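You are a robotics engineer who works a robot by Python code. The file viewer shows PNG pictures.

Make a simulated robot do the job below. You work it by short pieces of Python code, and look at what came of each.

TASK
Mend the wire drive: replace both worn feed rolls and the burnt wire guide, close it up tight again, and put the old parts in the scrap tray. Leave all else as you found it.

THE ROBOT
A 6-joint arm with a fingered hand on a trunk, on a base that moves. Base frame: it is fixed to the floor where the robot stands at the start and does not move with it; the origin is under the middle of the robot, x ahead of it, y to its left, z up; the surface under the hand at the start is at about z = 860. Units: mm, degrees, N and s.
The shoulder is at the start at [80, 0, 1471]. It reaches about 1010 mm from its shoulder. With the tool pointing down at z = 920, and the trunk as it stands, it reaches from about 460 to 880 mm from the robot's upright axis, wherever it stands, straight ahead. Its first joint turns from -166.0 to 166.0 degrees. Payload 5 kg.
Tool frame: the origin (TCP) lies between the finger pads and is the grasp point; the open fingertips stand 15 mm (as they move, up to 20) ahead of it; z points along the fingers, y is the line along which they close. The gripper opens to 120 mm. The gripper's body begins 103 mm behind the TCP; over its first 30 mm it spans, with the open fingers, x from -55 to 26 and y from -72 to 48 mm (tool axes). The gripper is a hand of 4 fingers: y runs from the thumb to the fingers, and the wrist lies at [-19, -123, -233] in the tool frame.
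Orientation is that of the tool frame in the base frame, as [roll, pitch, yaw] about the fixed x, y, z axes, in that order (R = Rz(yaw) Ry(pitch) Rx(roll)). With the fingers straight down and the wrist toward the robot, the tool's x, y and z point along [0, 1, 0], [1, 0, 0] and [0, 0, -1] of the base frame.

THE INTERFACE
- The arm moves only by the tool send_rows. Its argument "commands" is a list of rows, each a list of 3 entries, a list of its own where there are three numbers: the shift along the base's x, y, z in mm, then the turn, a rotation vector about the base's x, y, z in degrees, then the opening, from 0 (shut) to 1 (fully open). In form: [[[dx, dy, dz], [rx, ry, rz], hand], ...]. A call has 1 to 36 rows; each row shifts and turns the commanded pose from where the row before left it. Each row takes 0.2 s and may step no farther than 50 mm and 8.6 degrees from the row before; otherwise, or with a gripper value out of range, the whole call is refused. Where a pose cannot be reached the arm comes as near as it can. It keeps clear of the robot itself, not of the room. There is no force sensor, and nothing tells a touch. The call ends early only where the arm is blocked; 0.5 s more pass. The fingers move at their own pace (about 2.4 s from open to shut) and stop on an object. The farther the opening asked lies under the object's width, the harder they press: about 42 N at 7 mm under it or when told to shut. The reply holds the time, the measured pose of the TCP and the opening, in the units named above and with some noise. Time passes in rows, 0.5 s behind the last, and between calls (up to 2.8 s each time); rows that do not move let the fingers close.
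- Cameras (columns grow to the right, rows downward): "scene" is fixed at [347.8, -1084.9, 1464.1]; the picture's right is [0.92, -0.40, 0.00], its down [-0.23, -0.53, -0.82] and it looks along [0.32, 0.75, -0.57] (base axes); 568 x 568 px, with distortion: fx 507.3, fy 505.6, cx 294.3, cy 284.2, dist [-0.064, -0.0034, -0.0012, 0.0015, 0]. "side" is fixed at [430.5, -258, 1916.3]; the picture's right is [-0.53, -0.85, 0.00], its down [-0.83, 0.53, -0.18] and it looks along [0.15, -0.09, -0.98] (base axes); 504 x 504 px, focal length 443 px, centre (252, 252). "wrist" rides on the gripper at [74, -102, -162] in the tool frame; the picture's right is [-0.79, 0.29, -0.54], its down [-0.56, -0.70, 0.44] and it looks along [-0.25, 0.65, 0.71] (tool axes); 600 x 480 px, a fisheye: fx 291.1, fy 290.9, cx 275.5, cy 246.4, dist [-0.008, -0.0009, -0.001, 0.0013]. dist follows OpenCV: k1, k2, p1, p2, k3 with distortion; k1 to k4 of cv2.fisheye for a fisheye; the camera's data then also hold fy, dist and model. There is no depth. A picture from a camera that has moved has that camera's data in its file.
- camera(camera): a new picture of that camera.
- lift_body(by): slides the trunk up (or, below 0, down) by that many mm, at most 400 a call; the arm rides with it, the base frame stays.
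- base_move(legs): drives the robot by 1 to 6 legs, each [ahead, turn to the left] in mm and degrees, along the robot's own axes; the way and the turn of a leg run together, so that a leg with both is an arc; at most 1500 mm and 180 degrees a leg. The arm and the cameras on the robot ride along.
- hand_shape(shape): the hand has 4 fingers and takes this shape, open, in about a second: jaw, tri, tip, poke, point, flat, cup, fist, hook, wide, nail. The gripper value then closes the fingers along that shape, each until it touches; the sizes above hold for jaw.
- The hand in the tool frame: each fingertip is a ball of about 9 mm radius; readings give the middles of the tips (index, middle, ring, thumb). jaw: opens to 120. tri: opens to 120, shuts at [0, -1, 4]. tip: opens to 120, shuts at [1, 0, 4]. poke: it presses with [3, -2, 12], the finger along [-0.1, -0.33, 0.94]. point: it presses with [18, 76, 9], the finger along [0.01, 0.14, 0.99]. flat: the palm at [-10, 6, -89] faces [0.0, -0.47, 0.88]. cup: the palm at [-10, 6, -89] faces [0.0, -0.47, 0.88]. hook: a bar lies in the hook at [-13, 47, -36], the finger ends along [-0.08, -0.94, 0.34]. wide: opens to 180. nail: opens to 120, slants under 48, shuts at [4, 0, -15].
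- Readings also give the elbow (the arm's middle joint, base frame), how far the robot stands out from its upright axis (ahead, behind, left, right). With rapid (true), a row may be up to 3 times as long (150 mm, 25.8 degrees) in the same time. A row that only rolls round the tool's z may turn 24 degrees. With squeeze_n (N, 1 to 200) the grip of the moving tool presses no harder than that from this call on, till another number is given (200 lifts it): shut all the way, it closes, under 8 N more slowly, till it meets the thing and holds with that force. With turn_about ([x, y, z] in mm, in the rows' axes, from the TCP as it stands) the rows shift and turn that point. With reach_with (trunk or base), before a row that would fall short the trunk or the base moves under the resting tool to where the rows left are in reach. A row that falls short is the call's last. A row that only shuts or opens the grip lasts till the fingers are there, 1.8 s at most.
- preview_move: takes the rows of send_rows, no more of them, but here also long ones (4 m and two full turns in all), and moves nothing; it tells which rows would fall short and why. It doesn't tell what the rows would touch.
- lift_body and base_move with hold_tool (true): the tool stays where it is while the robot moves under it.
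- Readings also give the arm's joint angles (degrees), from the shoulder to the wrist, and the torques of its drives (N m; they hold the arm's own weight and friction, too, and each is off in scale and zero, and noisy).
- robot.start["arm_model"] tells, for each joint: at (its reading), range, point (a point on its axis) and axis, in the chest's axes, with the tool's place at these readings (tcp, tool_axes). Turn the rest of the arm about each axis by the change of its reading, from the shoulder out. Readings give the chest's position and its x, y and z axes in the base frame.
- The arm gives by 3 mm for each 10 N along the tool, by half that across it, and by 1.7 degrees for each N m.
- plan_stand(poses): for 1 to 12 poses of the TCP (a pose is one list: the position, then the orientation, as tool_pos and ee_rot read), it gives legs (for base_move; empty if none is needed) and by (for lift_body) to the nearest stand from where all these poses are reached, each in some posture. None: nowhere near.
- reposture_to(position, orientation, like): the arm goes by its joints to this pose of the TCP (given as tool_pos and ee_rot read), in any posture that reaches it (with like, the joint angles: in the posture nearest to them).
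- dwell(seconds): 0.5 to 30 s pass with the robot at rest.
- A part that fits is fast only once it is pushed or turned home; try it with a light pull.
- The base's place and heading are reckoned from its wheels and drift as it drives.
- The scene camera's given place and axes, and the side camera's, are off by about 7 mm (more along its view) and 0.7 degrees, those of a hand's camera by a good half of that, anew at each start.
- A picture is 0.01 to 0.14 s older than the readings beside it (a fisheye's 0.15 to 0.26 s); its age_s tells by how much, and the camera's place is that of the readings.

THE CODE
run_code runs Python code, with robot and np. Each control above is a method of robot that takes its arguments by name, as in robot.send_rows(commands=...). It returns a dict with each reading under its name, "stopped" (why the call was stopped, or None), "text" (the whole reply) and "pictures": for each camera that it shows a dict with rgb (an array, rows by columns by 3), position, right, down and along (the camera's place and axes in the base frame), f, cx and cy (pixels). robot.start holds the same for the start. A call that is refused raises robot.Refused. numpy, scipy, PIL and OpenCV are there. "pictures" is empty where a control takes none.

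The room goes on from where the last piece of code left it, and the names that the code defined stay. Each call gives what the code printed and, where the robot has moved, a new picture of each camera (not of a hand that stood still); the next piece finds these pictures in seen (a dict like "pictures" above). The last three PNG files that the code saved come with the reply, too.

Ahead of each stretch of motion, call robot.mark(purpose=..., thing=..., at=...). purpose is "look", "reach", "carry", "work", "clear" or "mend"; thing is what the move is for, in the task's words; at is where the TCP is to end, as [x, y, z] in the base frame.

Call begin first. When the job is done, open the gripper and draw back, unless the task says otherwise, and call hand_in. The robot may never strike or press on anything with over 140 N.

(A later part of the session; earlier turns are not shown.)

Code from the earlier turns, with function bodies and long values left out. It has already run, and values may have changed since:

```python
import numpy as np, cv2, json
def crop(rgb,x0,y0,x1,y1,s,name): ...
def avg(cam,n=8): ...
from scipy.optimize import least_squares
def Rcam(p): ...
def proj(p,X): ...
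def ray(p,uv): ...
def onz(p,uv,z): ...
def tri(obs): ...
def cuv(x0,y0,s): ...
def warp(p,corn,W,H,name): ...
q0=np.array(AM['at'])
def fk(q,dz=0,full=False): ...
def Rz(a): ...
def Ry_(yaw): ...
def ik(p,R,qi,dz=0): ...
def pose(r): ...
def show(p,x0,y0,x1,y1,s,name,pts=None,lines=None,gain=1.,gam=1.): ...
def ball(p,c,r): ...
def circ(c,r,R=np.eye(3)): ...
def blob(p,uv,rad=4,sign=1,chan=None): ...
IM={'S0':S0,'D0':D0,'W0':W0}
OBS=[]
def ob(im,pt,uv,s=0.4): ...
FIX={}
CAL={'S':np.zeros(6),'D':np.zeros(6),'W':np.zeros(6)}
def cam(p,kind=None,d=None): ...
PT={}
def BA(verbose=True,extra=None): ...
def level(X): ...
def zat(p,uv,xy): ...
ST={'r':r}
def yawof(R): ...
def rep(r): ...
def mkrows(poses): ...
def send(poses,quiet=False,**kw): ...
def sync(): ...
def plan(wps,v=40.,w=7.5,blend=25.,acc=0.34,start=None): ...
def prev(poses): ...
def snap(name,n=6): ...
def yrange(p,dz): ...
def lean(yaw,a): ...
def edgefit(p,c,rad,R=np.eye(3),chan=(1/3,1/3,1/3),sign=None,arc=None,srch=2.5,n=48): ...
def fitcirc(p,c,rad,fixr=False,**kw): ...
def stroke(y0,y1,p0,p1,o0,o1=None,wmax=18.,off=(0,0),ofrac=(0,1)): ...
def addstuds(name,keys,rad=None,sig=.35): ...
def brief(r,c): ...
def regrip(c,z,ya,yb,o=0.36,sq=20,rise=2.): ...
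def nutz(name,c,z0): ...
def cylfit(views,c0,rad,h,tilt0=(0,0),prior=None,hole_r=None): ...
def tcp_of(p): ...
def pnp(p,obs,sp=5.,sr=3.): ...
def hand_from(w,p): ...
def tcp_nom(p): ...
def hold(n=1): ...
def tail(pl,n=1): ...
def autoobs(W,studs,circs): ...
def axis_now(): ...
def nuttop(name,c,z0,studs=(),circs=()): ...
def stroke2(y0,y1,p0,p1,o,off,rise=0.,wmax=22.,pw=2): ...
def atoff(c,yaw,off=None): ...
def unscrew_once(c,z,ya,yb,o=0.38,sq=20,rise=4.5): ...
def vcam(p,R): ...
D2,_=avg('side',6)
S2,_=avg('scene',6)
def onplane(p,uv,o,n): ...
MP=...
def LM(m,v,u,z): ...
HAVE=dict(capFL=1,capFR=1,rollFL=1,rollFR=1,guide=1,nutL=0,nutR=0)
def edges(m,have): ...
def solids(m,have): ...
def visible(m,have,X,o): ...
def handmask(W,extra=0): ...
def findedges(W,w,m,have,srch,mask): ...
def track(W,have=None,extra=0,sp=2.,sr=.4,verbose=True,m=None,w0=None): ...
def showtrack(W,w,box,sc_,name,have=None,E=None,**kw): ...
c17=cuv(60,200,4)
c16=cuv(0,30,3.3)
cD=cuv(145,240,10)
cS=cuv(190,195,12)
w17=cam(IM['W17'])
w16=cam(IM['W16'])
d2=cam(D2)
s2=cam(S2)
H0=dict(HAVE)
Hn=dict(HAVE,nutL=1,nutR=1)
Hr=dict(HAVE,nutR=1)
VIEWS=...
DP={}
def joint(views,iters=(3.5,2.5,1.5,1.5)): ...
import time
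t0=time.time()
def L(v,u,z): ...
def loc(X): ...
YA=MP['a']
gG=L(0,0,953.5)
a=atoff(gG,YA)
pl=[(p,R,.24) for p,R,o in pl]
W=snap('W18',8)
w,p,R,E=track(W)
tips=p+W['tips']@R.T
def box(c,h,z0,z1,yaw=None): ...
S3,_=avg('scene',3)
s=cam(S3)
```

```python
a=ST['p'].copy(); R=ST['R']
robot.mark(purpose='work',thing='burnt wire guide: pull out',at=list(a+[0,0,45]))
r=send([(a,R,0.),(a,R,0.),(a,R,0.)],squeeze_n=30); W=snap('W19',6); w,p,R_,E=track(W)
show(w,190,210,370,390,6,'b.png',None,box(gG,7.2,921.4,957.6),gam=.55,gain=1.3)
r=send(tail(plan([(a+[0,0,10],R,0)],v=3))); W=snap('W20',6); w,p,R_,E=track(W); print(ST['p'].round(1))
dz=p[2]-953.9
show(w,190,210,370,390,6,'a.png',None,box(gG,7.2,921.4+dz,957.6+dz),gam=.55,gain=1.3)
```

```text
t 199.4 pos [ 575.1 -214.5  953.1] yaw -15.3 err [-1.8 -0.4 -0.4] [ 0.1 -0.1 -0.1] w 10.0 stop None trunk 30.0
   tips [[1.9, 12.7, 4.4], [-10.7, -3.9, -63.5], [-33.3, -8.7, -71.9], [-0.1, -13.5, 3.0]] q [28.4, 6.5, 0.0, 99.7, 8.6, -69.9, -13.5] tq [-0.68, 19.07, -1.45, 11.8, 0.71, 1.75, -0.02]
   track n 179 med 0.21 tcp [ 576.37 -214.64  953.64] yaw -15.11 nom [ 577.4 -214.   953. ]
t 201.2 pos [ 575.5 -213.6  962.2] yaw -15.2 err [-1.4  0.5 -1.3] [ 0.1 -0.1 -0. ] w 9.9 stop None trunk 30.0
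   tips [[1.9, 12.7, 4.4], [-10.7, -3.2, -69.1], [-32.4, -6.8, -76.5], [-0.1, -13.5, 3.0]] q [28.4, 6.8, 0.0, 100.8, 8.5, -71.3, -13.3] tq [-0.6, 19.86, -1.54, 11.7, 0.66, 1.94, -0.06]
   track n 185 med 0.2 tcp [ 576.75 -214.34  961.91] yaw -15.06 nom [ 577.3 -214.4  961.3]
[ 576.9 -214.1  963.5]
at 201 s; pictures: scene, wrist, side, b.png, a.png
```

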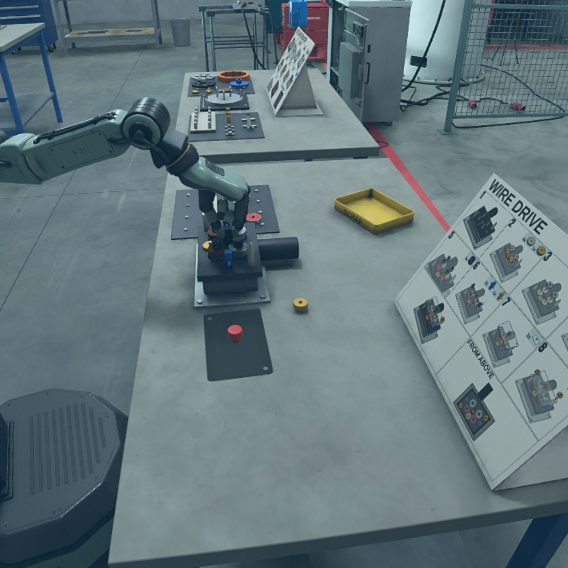

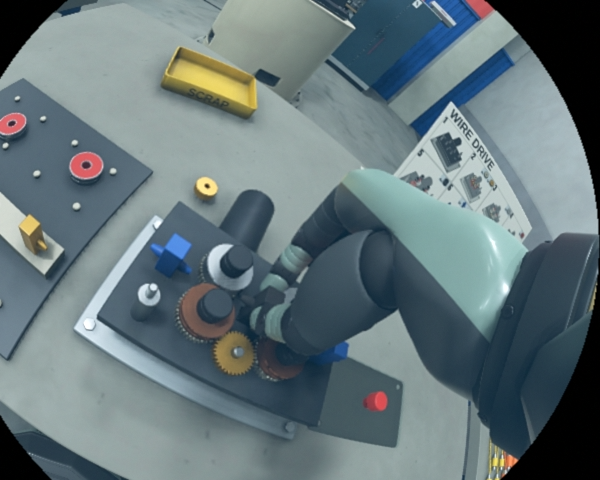

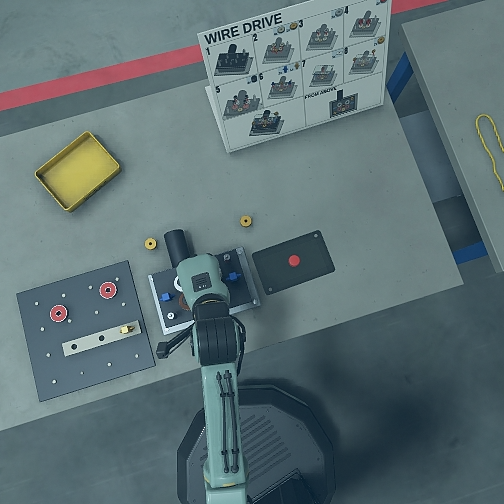

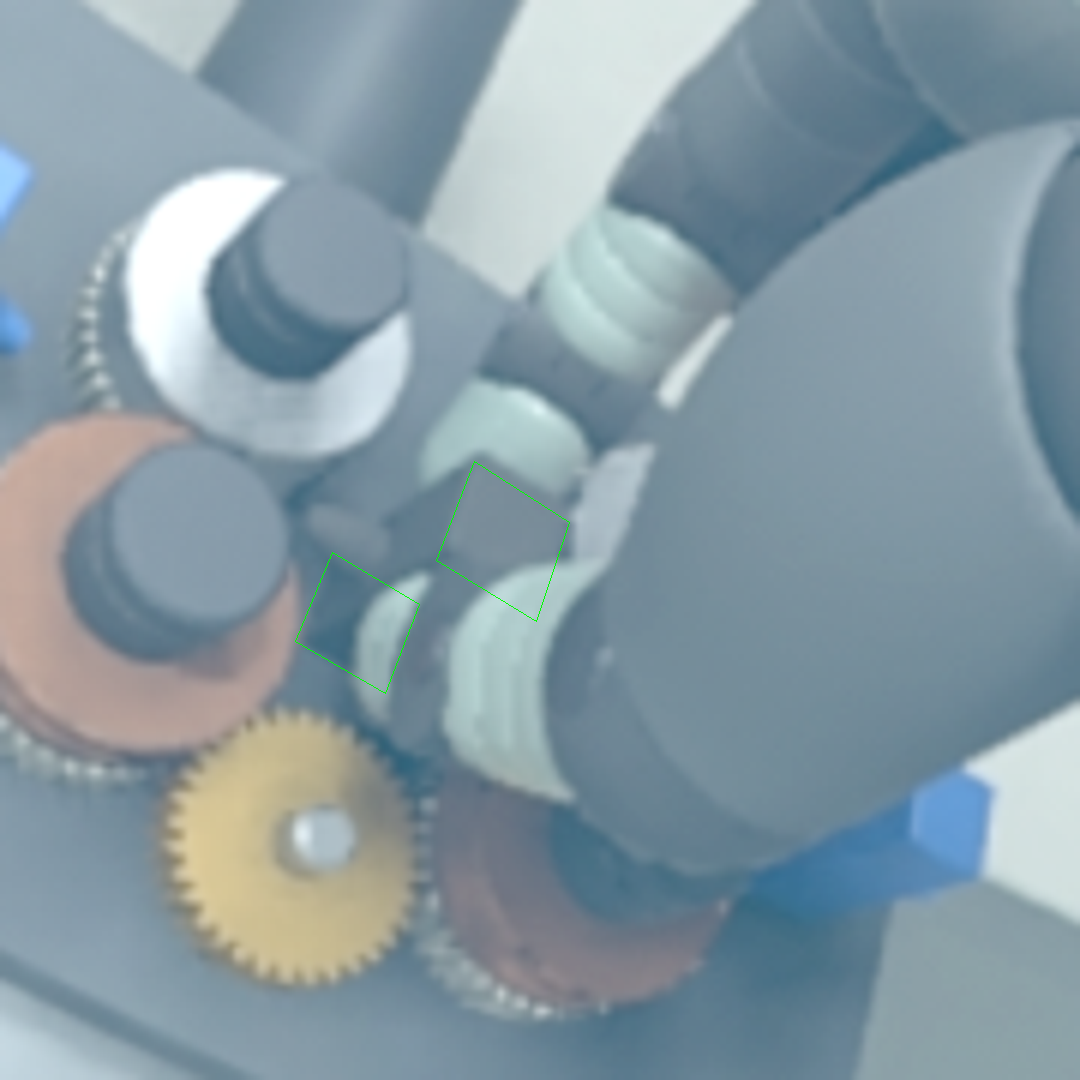

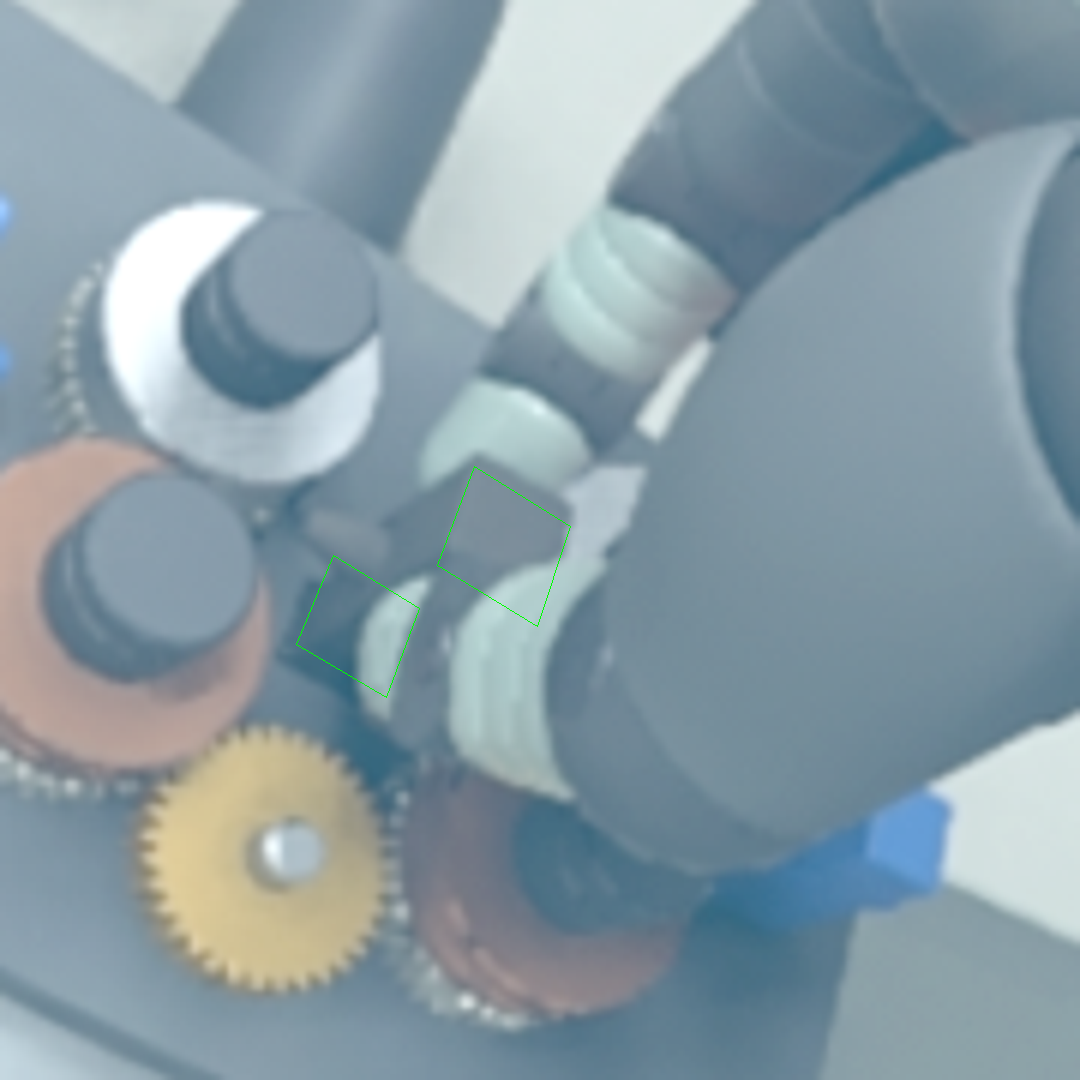

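```python
for tgt,ln in(([968,-68,908.],30),([980,-112,884.],20),([985,-155,884.],20)):
    print(tgt,[(dz,round(ik(np.array(tgt),lean(-6,ln),q0.copy(),dz)[1],1),int(ik(np.array(tgt),lean(-6,ln),q0.copy(),dz)[0][3])) for dz in(-100,-120,-140,-170,-200,-230,-260)])
tG=np.array([968,-68,908.]); DZ=190.
robot.mark(purpose='carry',thing='burnt wire guide, to the scrap tray',at=list(tG))
p=ST['p']
pl=plan([(p+[0,0,24],YA,0,10),(p+[0,0,70],YA,0,25),(tG+[0,0,DZ],lean(-4,30),0)],blend=30,v=42); print(len(pl))
rr=prev(pl)
if 'short' not in rr['text']:
    r=send(pl); W=snap('W21',6); w=cam(W); tp_,tR_=tcp_nom(W)
    S3,_=avg('scene',3); s=cam(S3); u,v=proj(s,tp_)[0].astype(int)
    ax=[tp_+tR_@np.array([0,0,z]) for z in(-4,32,42,52)]
    show(s,u-40,v-40,u+40,v+40,12,'a.png',ax,None,gam=.6,gain=1.2)
    D3,_=avg('side',3); show(cam(D3),165,255,240,320,14,'b.png',gam=.5,gain=1.3)
```

```text
[968, -68, 908.0] [(-100, np.float64(0.0), 30), (-120, np.float64(0.0), 37), (-140, np.float64(0.0), 42), (-170, np.float64(0.0), 48), (-200, np.float64(0.0), 52), (-230, np.float64(0.0), 56), (-260, np.float64(0.0), 59)]
[980, -112, 884.0] [(-100, np.float64(24.4), 11), (-120, np.float64(17.0), 11), (-140, np.float64(10.1), 11), (-170, np.float64(1.0), 11), (-200, np.float64(0.0), 28), (-230, np.float64(0.0), 35), (-260, np.float64(0.0), 40)]
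[985, -155, 884.0] [(-100, np.float64(35.1), 11), (-120, np.float64(27.7), 11), (-140, np.float64(20.9), 11), (-170, np.float64(11.7), 11), (-200, np.float64(3.8), 11), (-230, np.float64(0.0), 22), (-260, np.float64(0.0), 30)]
17
every row is in reach
fingertips at the last pose, as now bent (base frame): [[980.0, -66.0, 1100.0], [929.0, -75.0, 1155.0], [921.0, -97.0, 1161.0], [956.0, -66.0, 1087.0]]
t 205.0 pos [ 965.1  -66.4 1097.9] yaw -3.6 err [-2.9  1.6 -0.1] [-0.1  0.4  0.3] w 10.0 stop None trunk 30.0
   tips [[1.5, 13.2, 3.5], [-10.7, -3.2, -69.1], [-33.9, -5.4, -77.6], [-0.1, -12.9, 2.5]] q [6.1, 47.7, 0.0, 41.4, 5.0, -22.5, -5.7] tq [-0.76, 33.96, -1.24, 12.61, 0.2, 2.29, -0.01]
at 205 s; pictures: scene, wrist, side, a.png, b.png
```

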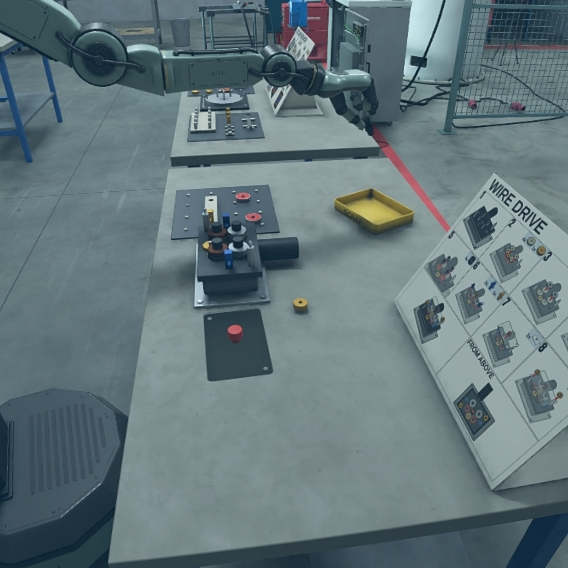

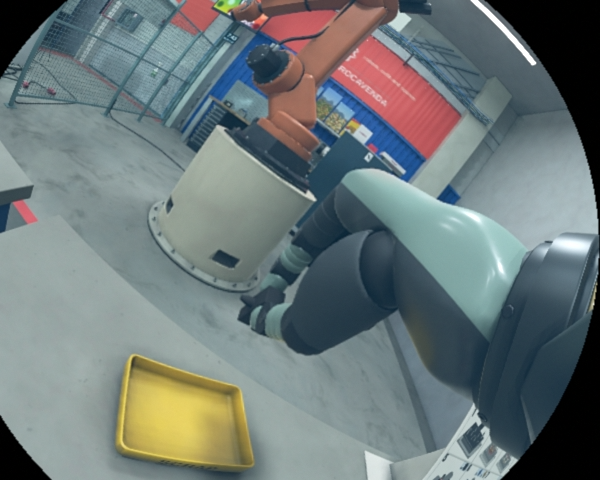

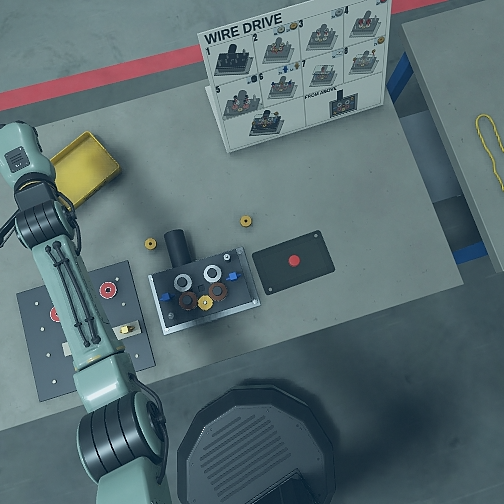

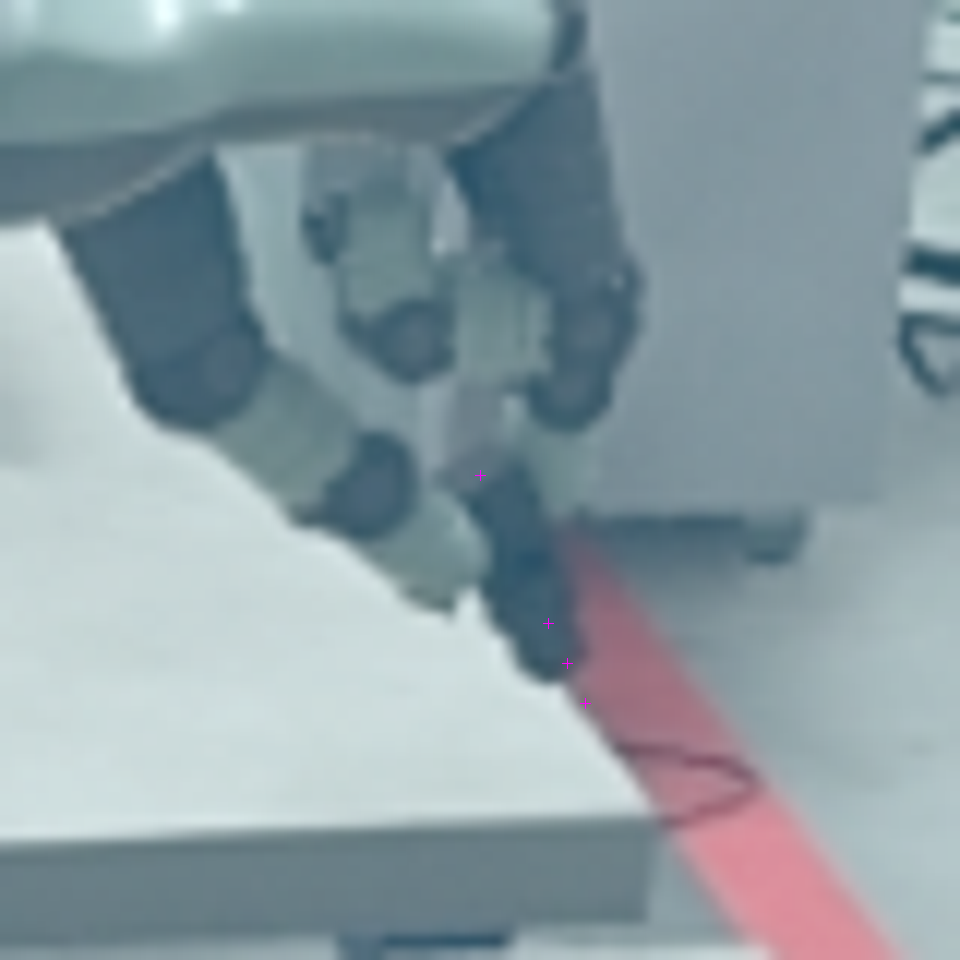

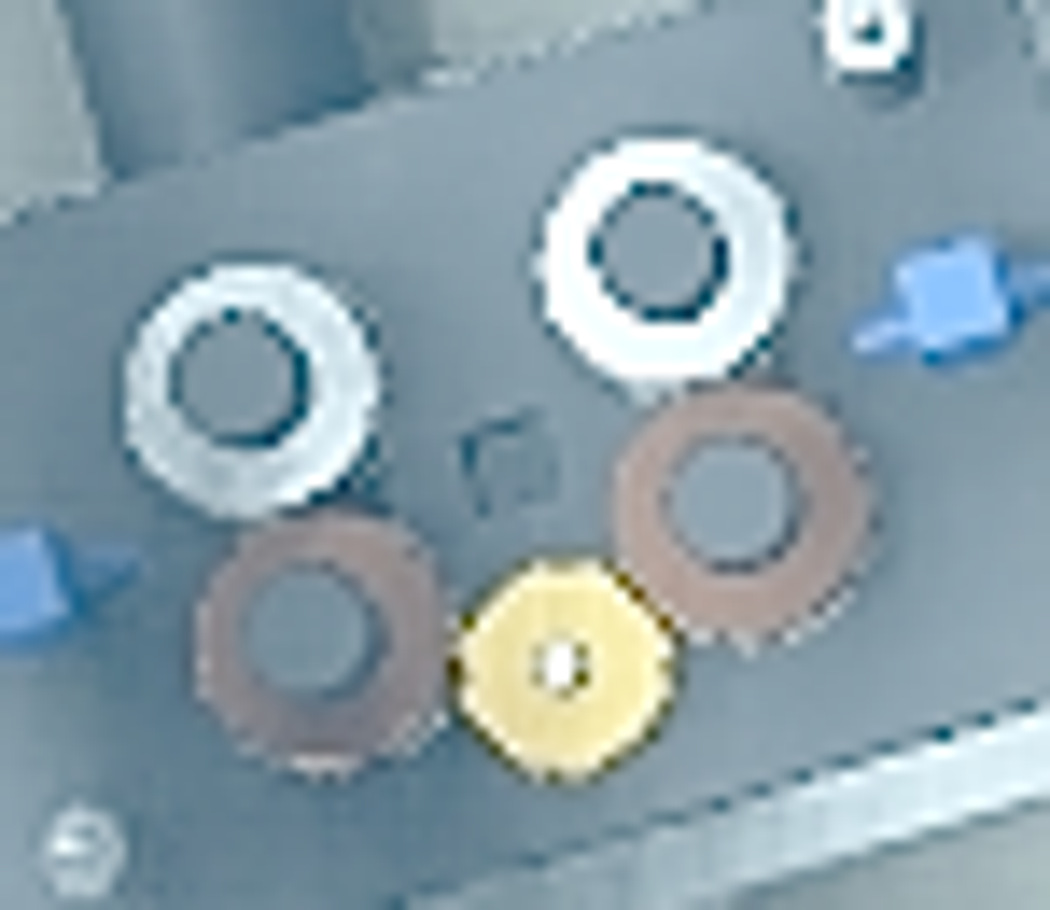

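```python
def lift(by,**kw):
    r=robot.lift_body(by=float(by),**kw); ST['r']=r
    if not kw.get('hold_tool'): ST['p']=ST['p']+[0,0,by]
    rep(r); return r
r=lift(-191)
W=snap('W22',4); show(cam(W),120,170,400,430,4,'b.png',gam=.7)
if not r['stopped']:
    robot.mark(purpose='clear',thing='burnt wire guide',at=list(ST['p']+[0,0,190]))
    r=send([(ST['p'],ST['R'],.3)]*2)
    W=snap('W22',4); show(cam(W),120,170,400,430,4,'a.png',gam=.7)
```

```text
t 207.8 pos [966.4 -67.  907.5] yaw -3.7 err [-1.6  1.   0.5] [-0.2  0.2  0.2] w 10.0 stop None trunk 221.0
   tips [[2.1, 11.9, 3.8], [-10.7, -3.2, -69.1], [-33.9, -5.4, -77.6], [-0.1, -12.9, 2.5]] q [6.0, 48.0, 0.0, 40.5, 5.1, -21.8, -5.7] tq [0.18, 34.06, -1.6, 12.01, 0.37, 2.2, -0.15]
t 209.4 pos [966.2 -67.3 907.1] yaw -3.7 err [-1.8  0.7  0.1] [-0.2  0.2  0.2] w 39.3 stop None trunk 221.0
   tips [[0.1, 26.7, 3.8], [-11.3, -4.6, -56.3], [-33.1, -7.6, -66.4], [0.4, -28.8, 3.8]] q [6.1, 47.9, 0.0, 40.6, 5.2, -21.8, -5.8] tq [-0.57, 33.62, -1.37, 11.95, 0.29, 2.15, -0.02]
at 209 s; pictures: scene, wrist, side, b.png, a.png
```

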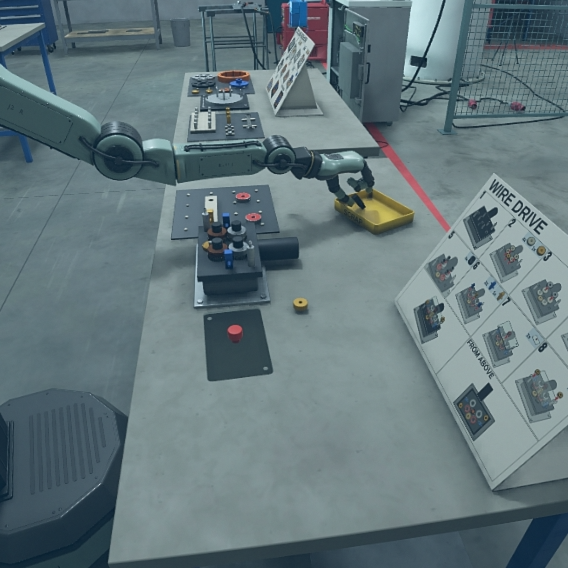

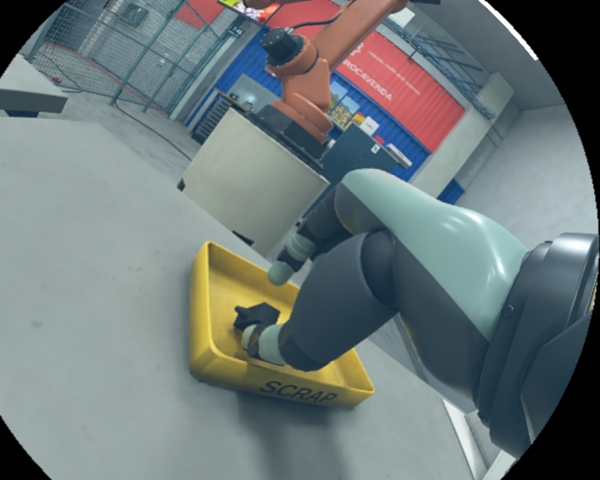

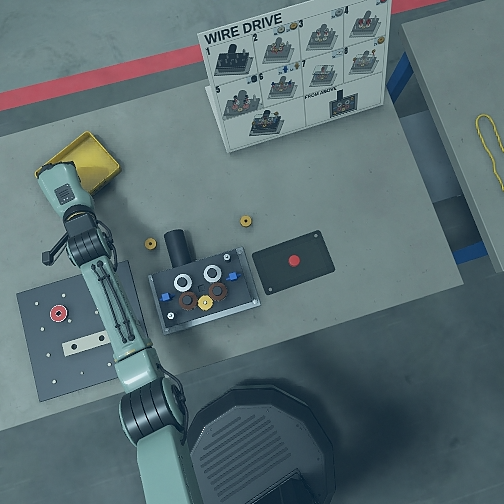

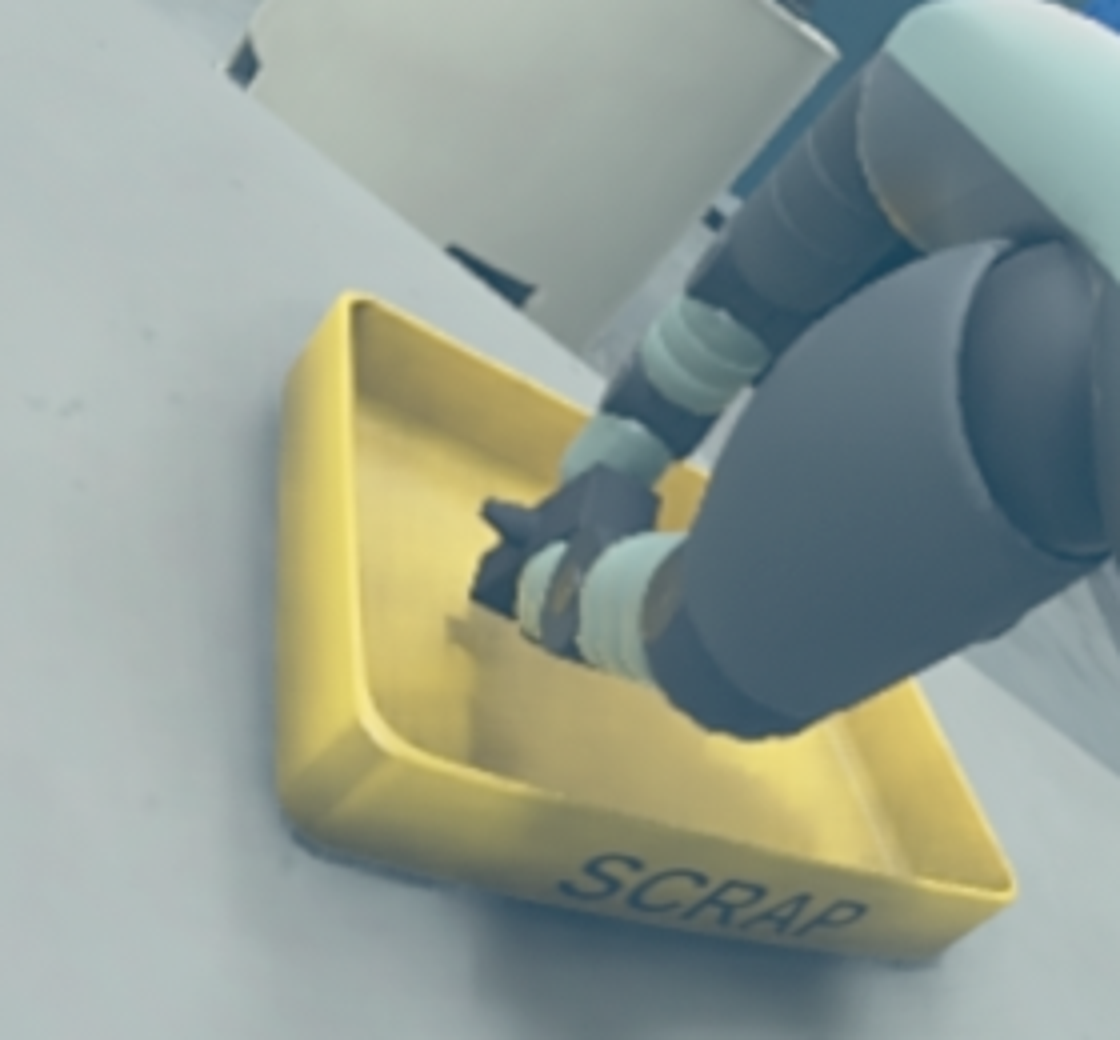

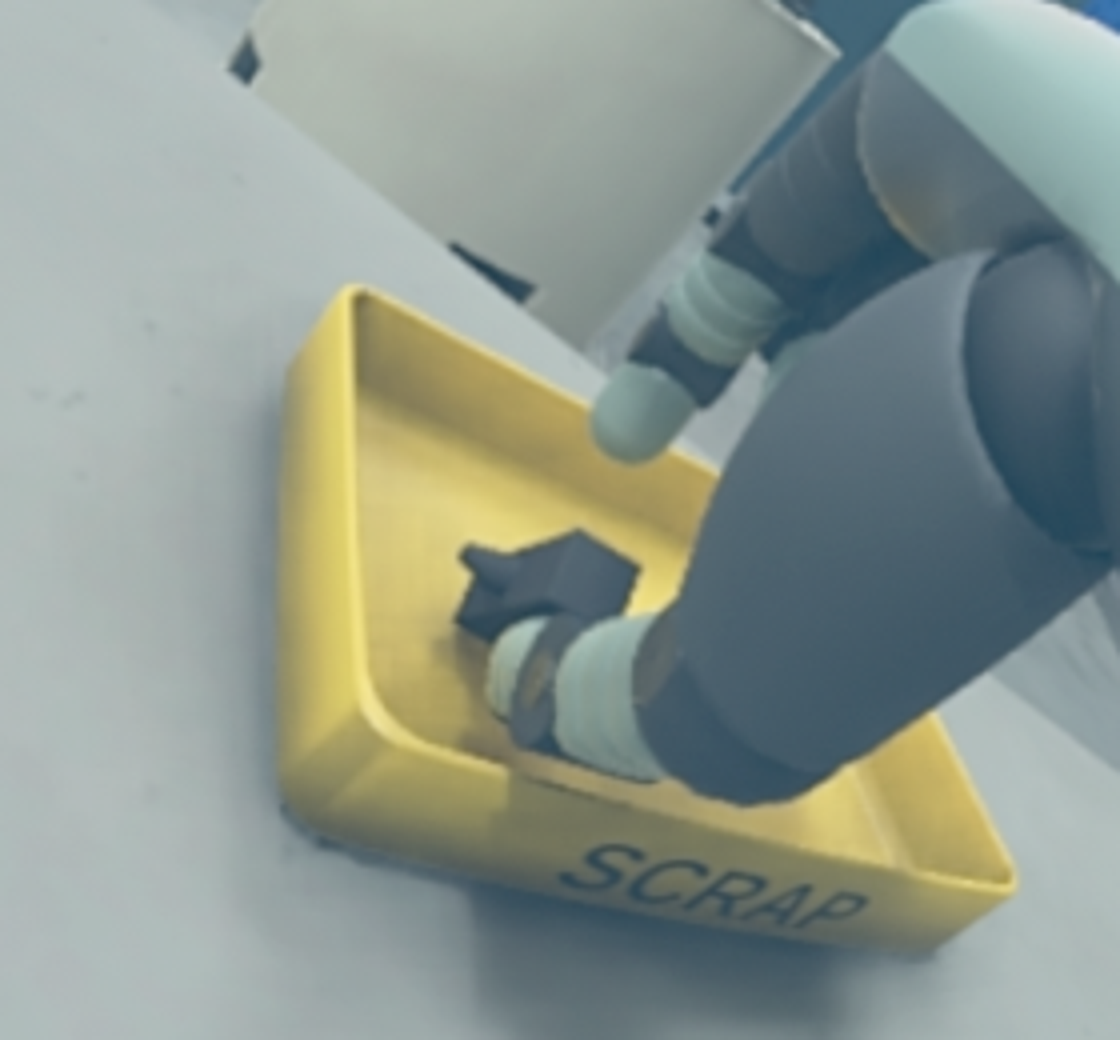

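```python
S4,_=avg('scene',4); s=cam(S4); W=snap('W22',6); tp_,tR_=tcp_nom(W); w=cam(W)
tips=tp_+W['tips']@tR_.T; u,v=proj(s,tp_)[0].astype(int); print(u,v)
show(s,u-45,v-50,u+35,v+30,12,'a.png',None,[ball(s,t,9) for t in tips],gam=.6,gain=1.2)
W=IM['W21']; tp1,tR1=tcp_nom(W); u1,v1=proj(s,tp1)[0].astype(int); c_=cuv(u1-40,v1-40,12)
for nm,uv,x in [('idxDIP',(570,395),3),('idxPIP',(610,300),5),('thIP',(375,485),0),('thMCP',(205,370),0),('thtip',(440,560),0),('ringDIP',(410,340),-33),('ringPIP',(560,320),-33)]:
    X=onplane(s,c_(*uv),tp1+x*tR1[:,0],tR1[:,0]); print(nm,((X-tp1)@tR1).round(0))
show(w,230,170,380,390,5,'b.png',None,[ball(w,t,9) for t in tips],gam=.6,gain=1.2)
```

```text
359 193
idxDIP [ 3. 24. -6.]
idxPIP [  5.  39. -17.]
thIP [ -0. -19. -15.]
thMCP [  0. -39. -56.]
thtip [ -0. -14.   6.]
ringDIP [-33. -10. -54.]
ringPIP [-33.  17. -40.]
at 209 s; pictures: a.png, b.png
```

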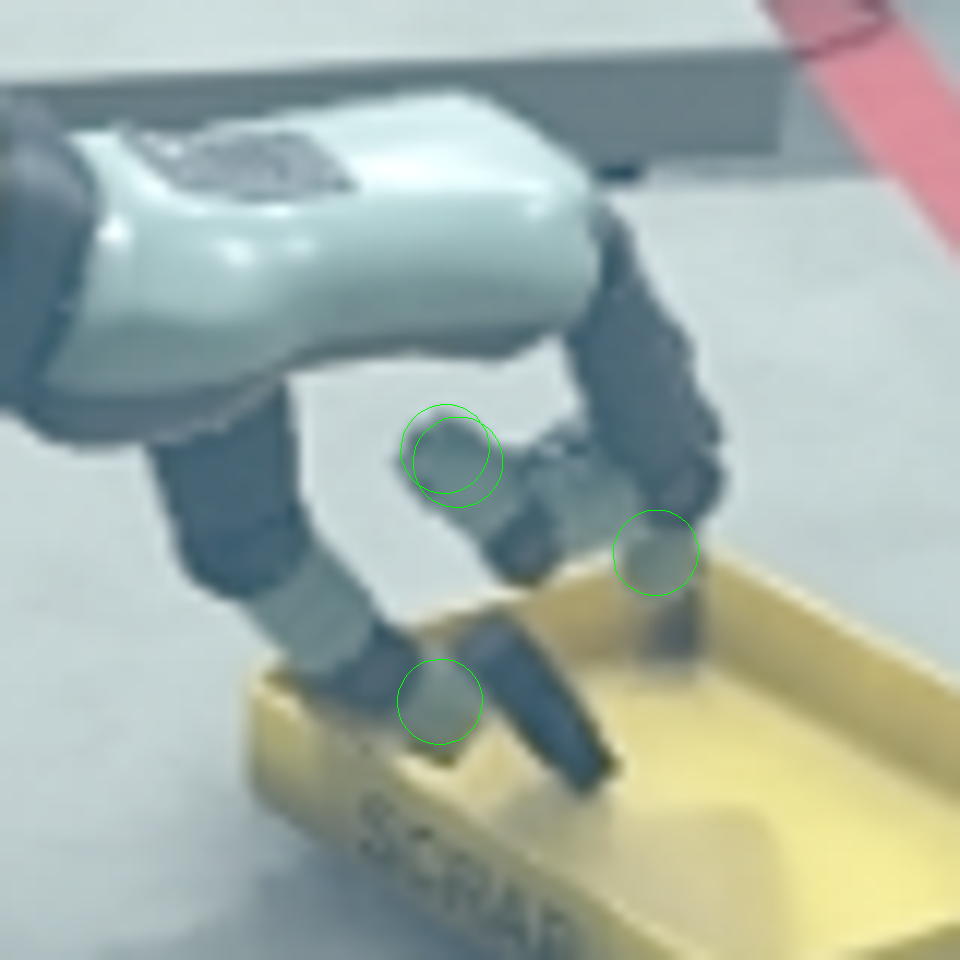

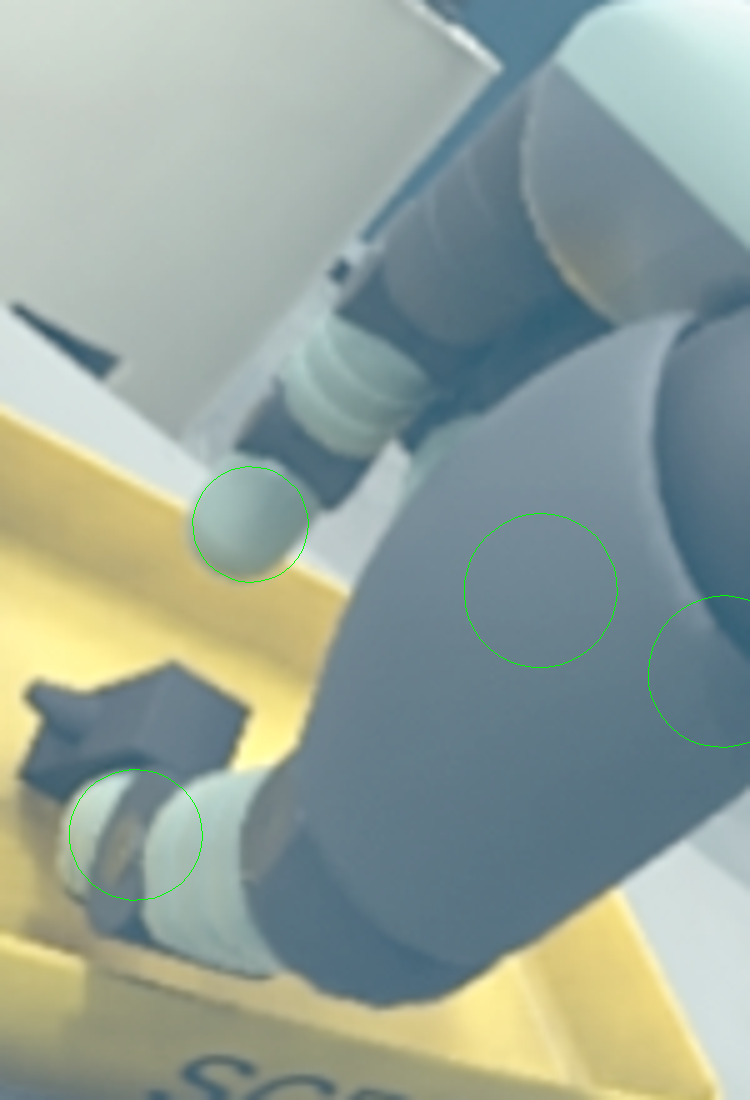

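```python
def handcaps(yt):
    f=lambda a,b:np.array(a,float)+(np.array(b,float)-np.array(a,float))*(yt-13)/(68-13)
    it,idp,ip=np.array([1,yt,4.5]),f([3,25,-7],[2,64,-11]),f([5,42,-34],[5,56,-40])
    tt,ti,tm=np.array([0,-yt-1.5,3.5]),f([0,-19,-15],[0,-63,-18]),f([0,-39,-56],[0,-51,-61])
    return [('it',it,idp,9.5,10.5),('ip',idp,ip,10.5,11),('tt',tt,ti,9.5,12),('tm',ti,tm,12,14),('mid',[-13,40,-25],[-12,5,-30],10.5,10),('ring',[-33,29,-32],[-33,-4,-41],10.5,10)]
def obstacles(have,skip):
    O=[]; m=MP
    for sg,n in((1,'L'),(-1,'R')):
        O+=[('P'+n,'c',m['v'],sg*m['u'],20,942),('cP'+n,'c',m['v'],sg*m['u'],10,960),('post'+n,'c',-sg*m['pv'],sg*m['pu'],7,964),('stud'+n,'c',-sg*m['pv'],sg*m['pu'],3,977),('blue'+n,'b',0,sg*76,7.3,7.3,957.6),('noz'+n,'b',0,sg*76,3.5,19,940)]
        O+=[('gP'+n,'c',m['v'],sg*m['u'],21.5,930),('gF'+n,'c',-m['v'],sg*m['u'],21.5,930)]
        if have['rollF'+n]: O.append(('rollF'+n,'c',-m['v'],sg*m['u'],20,942))
        O.append(('capF'+n,'c',-m['v'],sg*m['u'],10,960) if have['capF'+n] else ('spF'+n,'c',-m['v'],sg*m['u'],5,956))
    O+=[('pin','c',-36,0,18,930),('pins','c',-36,0,4,937)]
    if have['guide']: O+=[('guide','b',0,0,7.3,7.3,957.6),('gnoz','b',0,0,3.5,19,940)]
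    return [o for o in O if o[0] not in skip]
def clear(p,R,yt,have,skip=()):
    best=(99,)
    for n,a,b,ra,rb in handcaps(yt):
        for t in np.linspace(0,1,7):
            v,u,z=loc(p+R@(np.array(a)*(1-t)+np.array(b)*t)); r_=ra*(1-t)+rb*t
            for o in obstacles(have,skip):
                dh=max(np.hypot(v-o[2],u-o[3])-o[4],0) if o[1]=='c' else np.hypot(max(abs(v-o[2])-o[4],0),max(abs(u-o[3])-o[5],0))
                d=np.hypot(dh,max(z-o[-1],0))-r_
                if d<best[0]: best=(round(d,1),n,o[0])
    return best
HAVE['guide']=0
for nm,sg in(('capFR',-1),('capFL',1)):
    print(nm,[(y,*clear(L(-MP['v'],sg*MP['u'],957),Ry_(y),24,HAVE,(nm,'rollF'+nm[-1]))) for y in range(-120,100,15)])
h=dict(HAVE,capFR=0,capFL=0)
for nm,sg in(('rollFR',-1),('rollFL',1)):
    if sg==1: h['rollFR']=0
    print(nm)
    for y in range(-140,110,10): print('  ',y,clear(L(-MP['v'],sg*MP['u'],942),Ry_(y),32.5,h,(nm,'gF'+nm[-1])),end='')
    print()
```

```text
capFR [(-120, np.float64(9.4), 'it', 'blueR'), (-105, np.float64(1.9), 'it', 'blueR'), (-90, np.float64(-2.6), 'it', 'blueR'), (-75, np.float64(-0.1), 'it', 'blueR'), (-60, np.float64(3.8), 'it', 'PR'), (-45, np.float64(-1.6), 'it', 'cPR'), (-30, np.float64(-7.5), 'it', 'cPR'), (-15, np.float64(-8.8), 'it', 'cPR'), (0, np.float64(-4.3), 'it', 'cPR'), (15, np.float64(1.8), 'it', 'PR'), (30, np.float64(5.2), 'it', 'PR'), (45, np.float64(10.1), 'it', 'PR'), (60, np.float64(11.7), 'tt', 'blueR'), (75, np.float64(5.4), 'tt', 'blueR'), (90, np.float64(1.2), 'tt', 'blueR')]
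capFL [(-120, np.float64(1.2), 'tt', 'blueL'), (-105, np.float64(5.5), 'tt', 'blueL'), (-90, np.float64(3.5), 'tt', 'postL'), (-75, np.float64(1.6), 'tm', 'studL'), (-60, np.float64(3.8), 'it', 'PL'), (-45, np.float64(-1.6), 'it', 'cPL'), (-30, np.float64(-7.4), 'it', 'cPL'), (-15, np.float64(-8.8), 'it', 'cPL'), (0, np.float64(-4.3), 'it', 'cPL'), (15, np.float64(1.8), 'it', 'PL'), (30, np.float64(1.4), 'it', 'blueL'), (45, np.float64(-2.2), 'it', 'blueL'), (60, np.float64(-0.5), 'it', 'blueL'), (75, np.float64(3.8), 'ip', 'postL'), (90, np.float64(-3.7), 'ip', 'studL')]
rollFR
   -140 (np.float64(5.2), 'tt', 'PR')   -130 (np.float64(5.3), 'tt', 'pin')   -120 (np.float64(1.1), 'tt', 'pin')   -110 (np.float64(-1.0), 'tt', 'pin')   -100 (np.float64(-4.4), 'ip', 'blueR')   -90 (np.float64(-10.6), 'ip', 'blueR')   -80 (np.float64(-10.6), 'ip', 'blueR')   -70 (np.float64(-9.7), 'it', 'nozR')   -60 (np.float64(-8.8), 'it', 'nozR')   -50 (np.float64(-8.1), 'it', 'PR')   -40 (np.float64(-9.8), 'it', 'PR')   -30 (np.float64(-10.7), 'ip', 'cPR')   -20 (np.float64(-10.7), 'ip', 'cPR')   -10 (np.float64(-10.7), 'ip', 'cPR')   0 (np.float64(-9.8), 'it', 'PR')   10 (np.float64(-9.8), 'it', 'PR')   20 (np.float64(-5.0), 'it', 'PR')   30 (np.float64(0.1), 'mid', 'cPR')   40 (np.float64(3.5), 'ring', 'cPR')   50 (np.float64(3.5), 'it', 'pin')   60 (np.float64(-0.4), 'it', 'pin')   70 (np.float64(-2.0), 'it', 'pin')   80 (np.float64(-2.0), 'tm', 'blueR')   90 (np.float64(-7.7), 'tm', 'blueR')   100 (np.float64(-8.5), 'tm', 'blueR')
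rollFL
   -140 (np.float64(-9.5), 'tt', 'nozL')   -130 (np.float64(-8.6), 'tm', 'blueL')   -120 (np.float64(-7.6), 'tt', 'blueL')   -110 (np.float64(-2.0), 'it', 'pin')   -100 (np.float64(-1.8), 'it', 'pin')   -90 (np.float64(-4.6), 'tm', 'postL')   -80 (np.float64(-8.1), 'tm', 'postL')   -70 (np.float64(-7.6), 'tm', 'postL')   -60 (np.float64(-3.5), 'tm', 'postL')   -50 (np.float64(-8.1), 'it', 'PL')   -40 (np.float64(-9.8), 'it', 'PL')   -30 (np.float64(-10.7), 'ip', 'cPL')   -20 (np.float64(-10.7), 'ip', 'cPL')   -10 (np.float64(-10.7), 'ip', 'cPL')   0 (np.float64(-9.8), 'it', 'PL')   10 (np.float64(-9.8), 'it', 'PL')   20 (np.float64(-5.8), 'it', 'nozL')   30 (np.float64(-9.7), 'it', 'nozL')   40 (np.float64(-10.6), 'ip', 'blueL')   50 (np.float64(-10.6), 'ip', 'blueL')   60 (np.float64(-6.2), 'tt', 'pins')   70 (np.float64(-1.1), 'mid', 'blueL')   80 (np.float64(-2.7), 'ip', 'postL')   90 (np.float64(-9.9), 'ip', 'postL')   100 (np.float64(-10.9), 'ip', 'studL')
at 209 s; pictures: none, as the robot has not moved
```

```python
r=lift(191)
OFF=(0.8,-0.5); FR=lambda z:L(-MP['v'],-MP['u'],z); FL=lambda z:L(-MP['v'],MP['u'],z)
a=atoff(FR(957.),48)
robot.mark(purpose='reach',thing='cap of the right feed roll',at=list(a))
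pl=plan([(a+[10,5,55],42,.26),(a+[0,0,24],48,.26,25),(a,48,.26,10)],blend=30,v=45,w=8); print(len(pl))
rr=prev(pl)
if 'short' not in rr['text']:
    r=send(tail(pl,1)); W=snap('W23',8); w,p,R,E=track(W); print(ST['p'].round(1)); tips=p+W['tips']@R.T
    show(w,150,190,370,410,5,'a.png',None,[circ(FR(959.85),10)]+[ball(w,t,9) for t in tips[[0,3]]],gam=.55,gain=1.3)
    S3,_=avg('scene',3); show(cam(S3),320,175,430,245,8,'b.png',gam=.7)
```

```text
t 212.3 pos [ 966.2  -66.6 1097.2] yaw -3.8 err [-1.8  1.4 -0.8] [-0.2  0.3  0.1] w 38.9 stop None trunk 30.0
   tips [[0.1, 26.7, 3.8], [-11.2, -5.6, -55.7], [-32.8, -8.3, -65.2], [0.2, -28.5, 2.9]] q [6.0, 47.8, 0.0, 41.0, 5.0, -22.2, -5.7] tq [-0.22, 34.06, -1.27, 11.97, 0.17, 1.99, 0.0]
16
every row is in reach
fingertips at the last pose, as now bent (base frame): [[564.0, -218.0, 953.0], [551.0, -250.0, 1013.0], [566.0, -267.0, 1022.0], [528.0, -260.0, 954.0]]
t 215.9 pos [ 547.2 -237.9  957.3] yaw 47.9 err [-0.8  2.9  0.3] [-0.1 -0.2 -0.1] w 31.2 stop None trunk 30.0
   tips [[0.1, 24.7, 5.2], [-12.2, -3.9, -54.9], [-32.8, -8.3, -65.2], [-0.9, -25.9, 4.2]] q [40.7, 21.4, 0.0, 79.5, 37.4, -97.7, -82.4] tq [-0.61, 22.11, -1.89, 9.64, 1.41, 0.2, -0.03]
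   track n 133 med 0.23 tcp [ 548.15 -239.55  958.64] yaw 47.92 nom [ 547.9 -239.8  956.8]
[ 548.  -240.8  957. ]
at 216 s; pictures: scene, wrist, side, a.png, b.png
```

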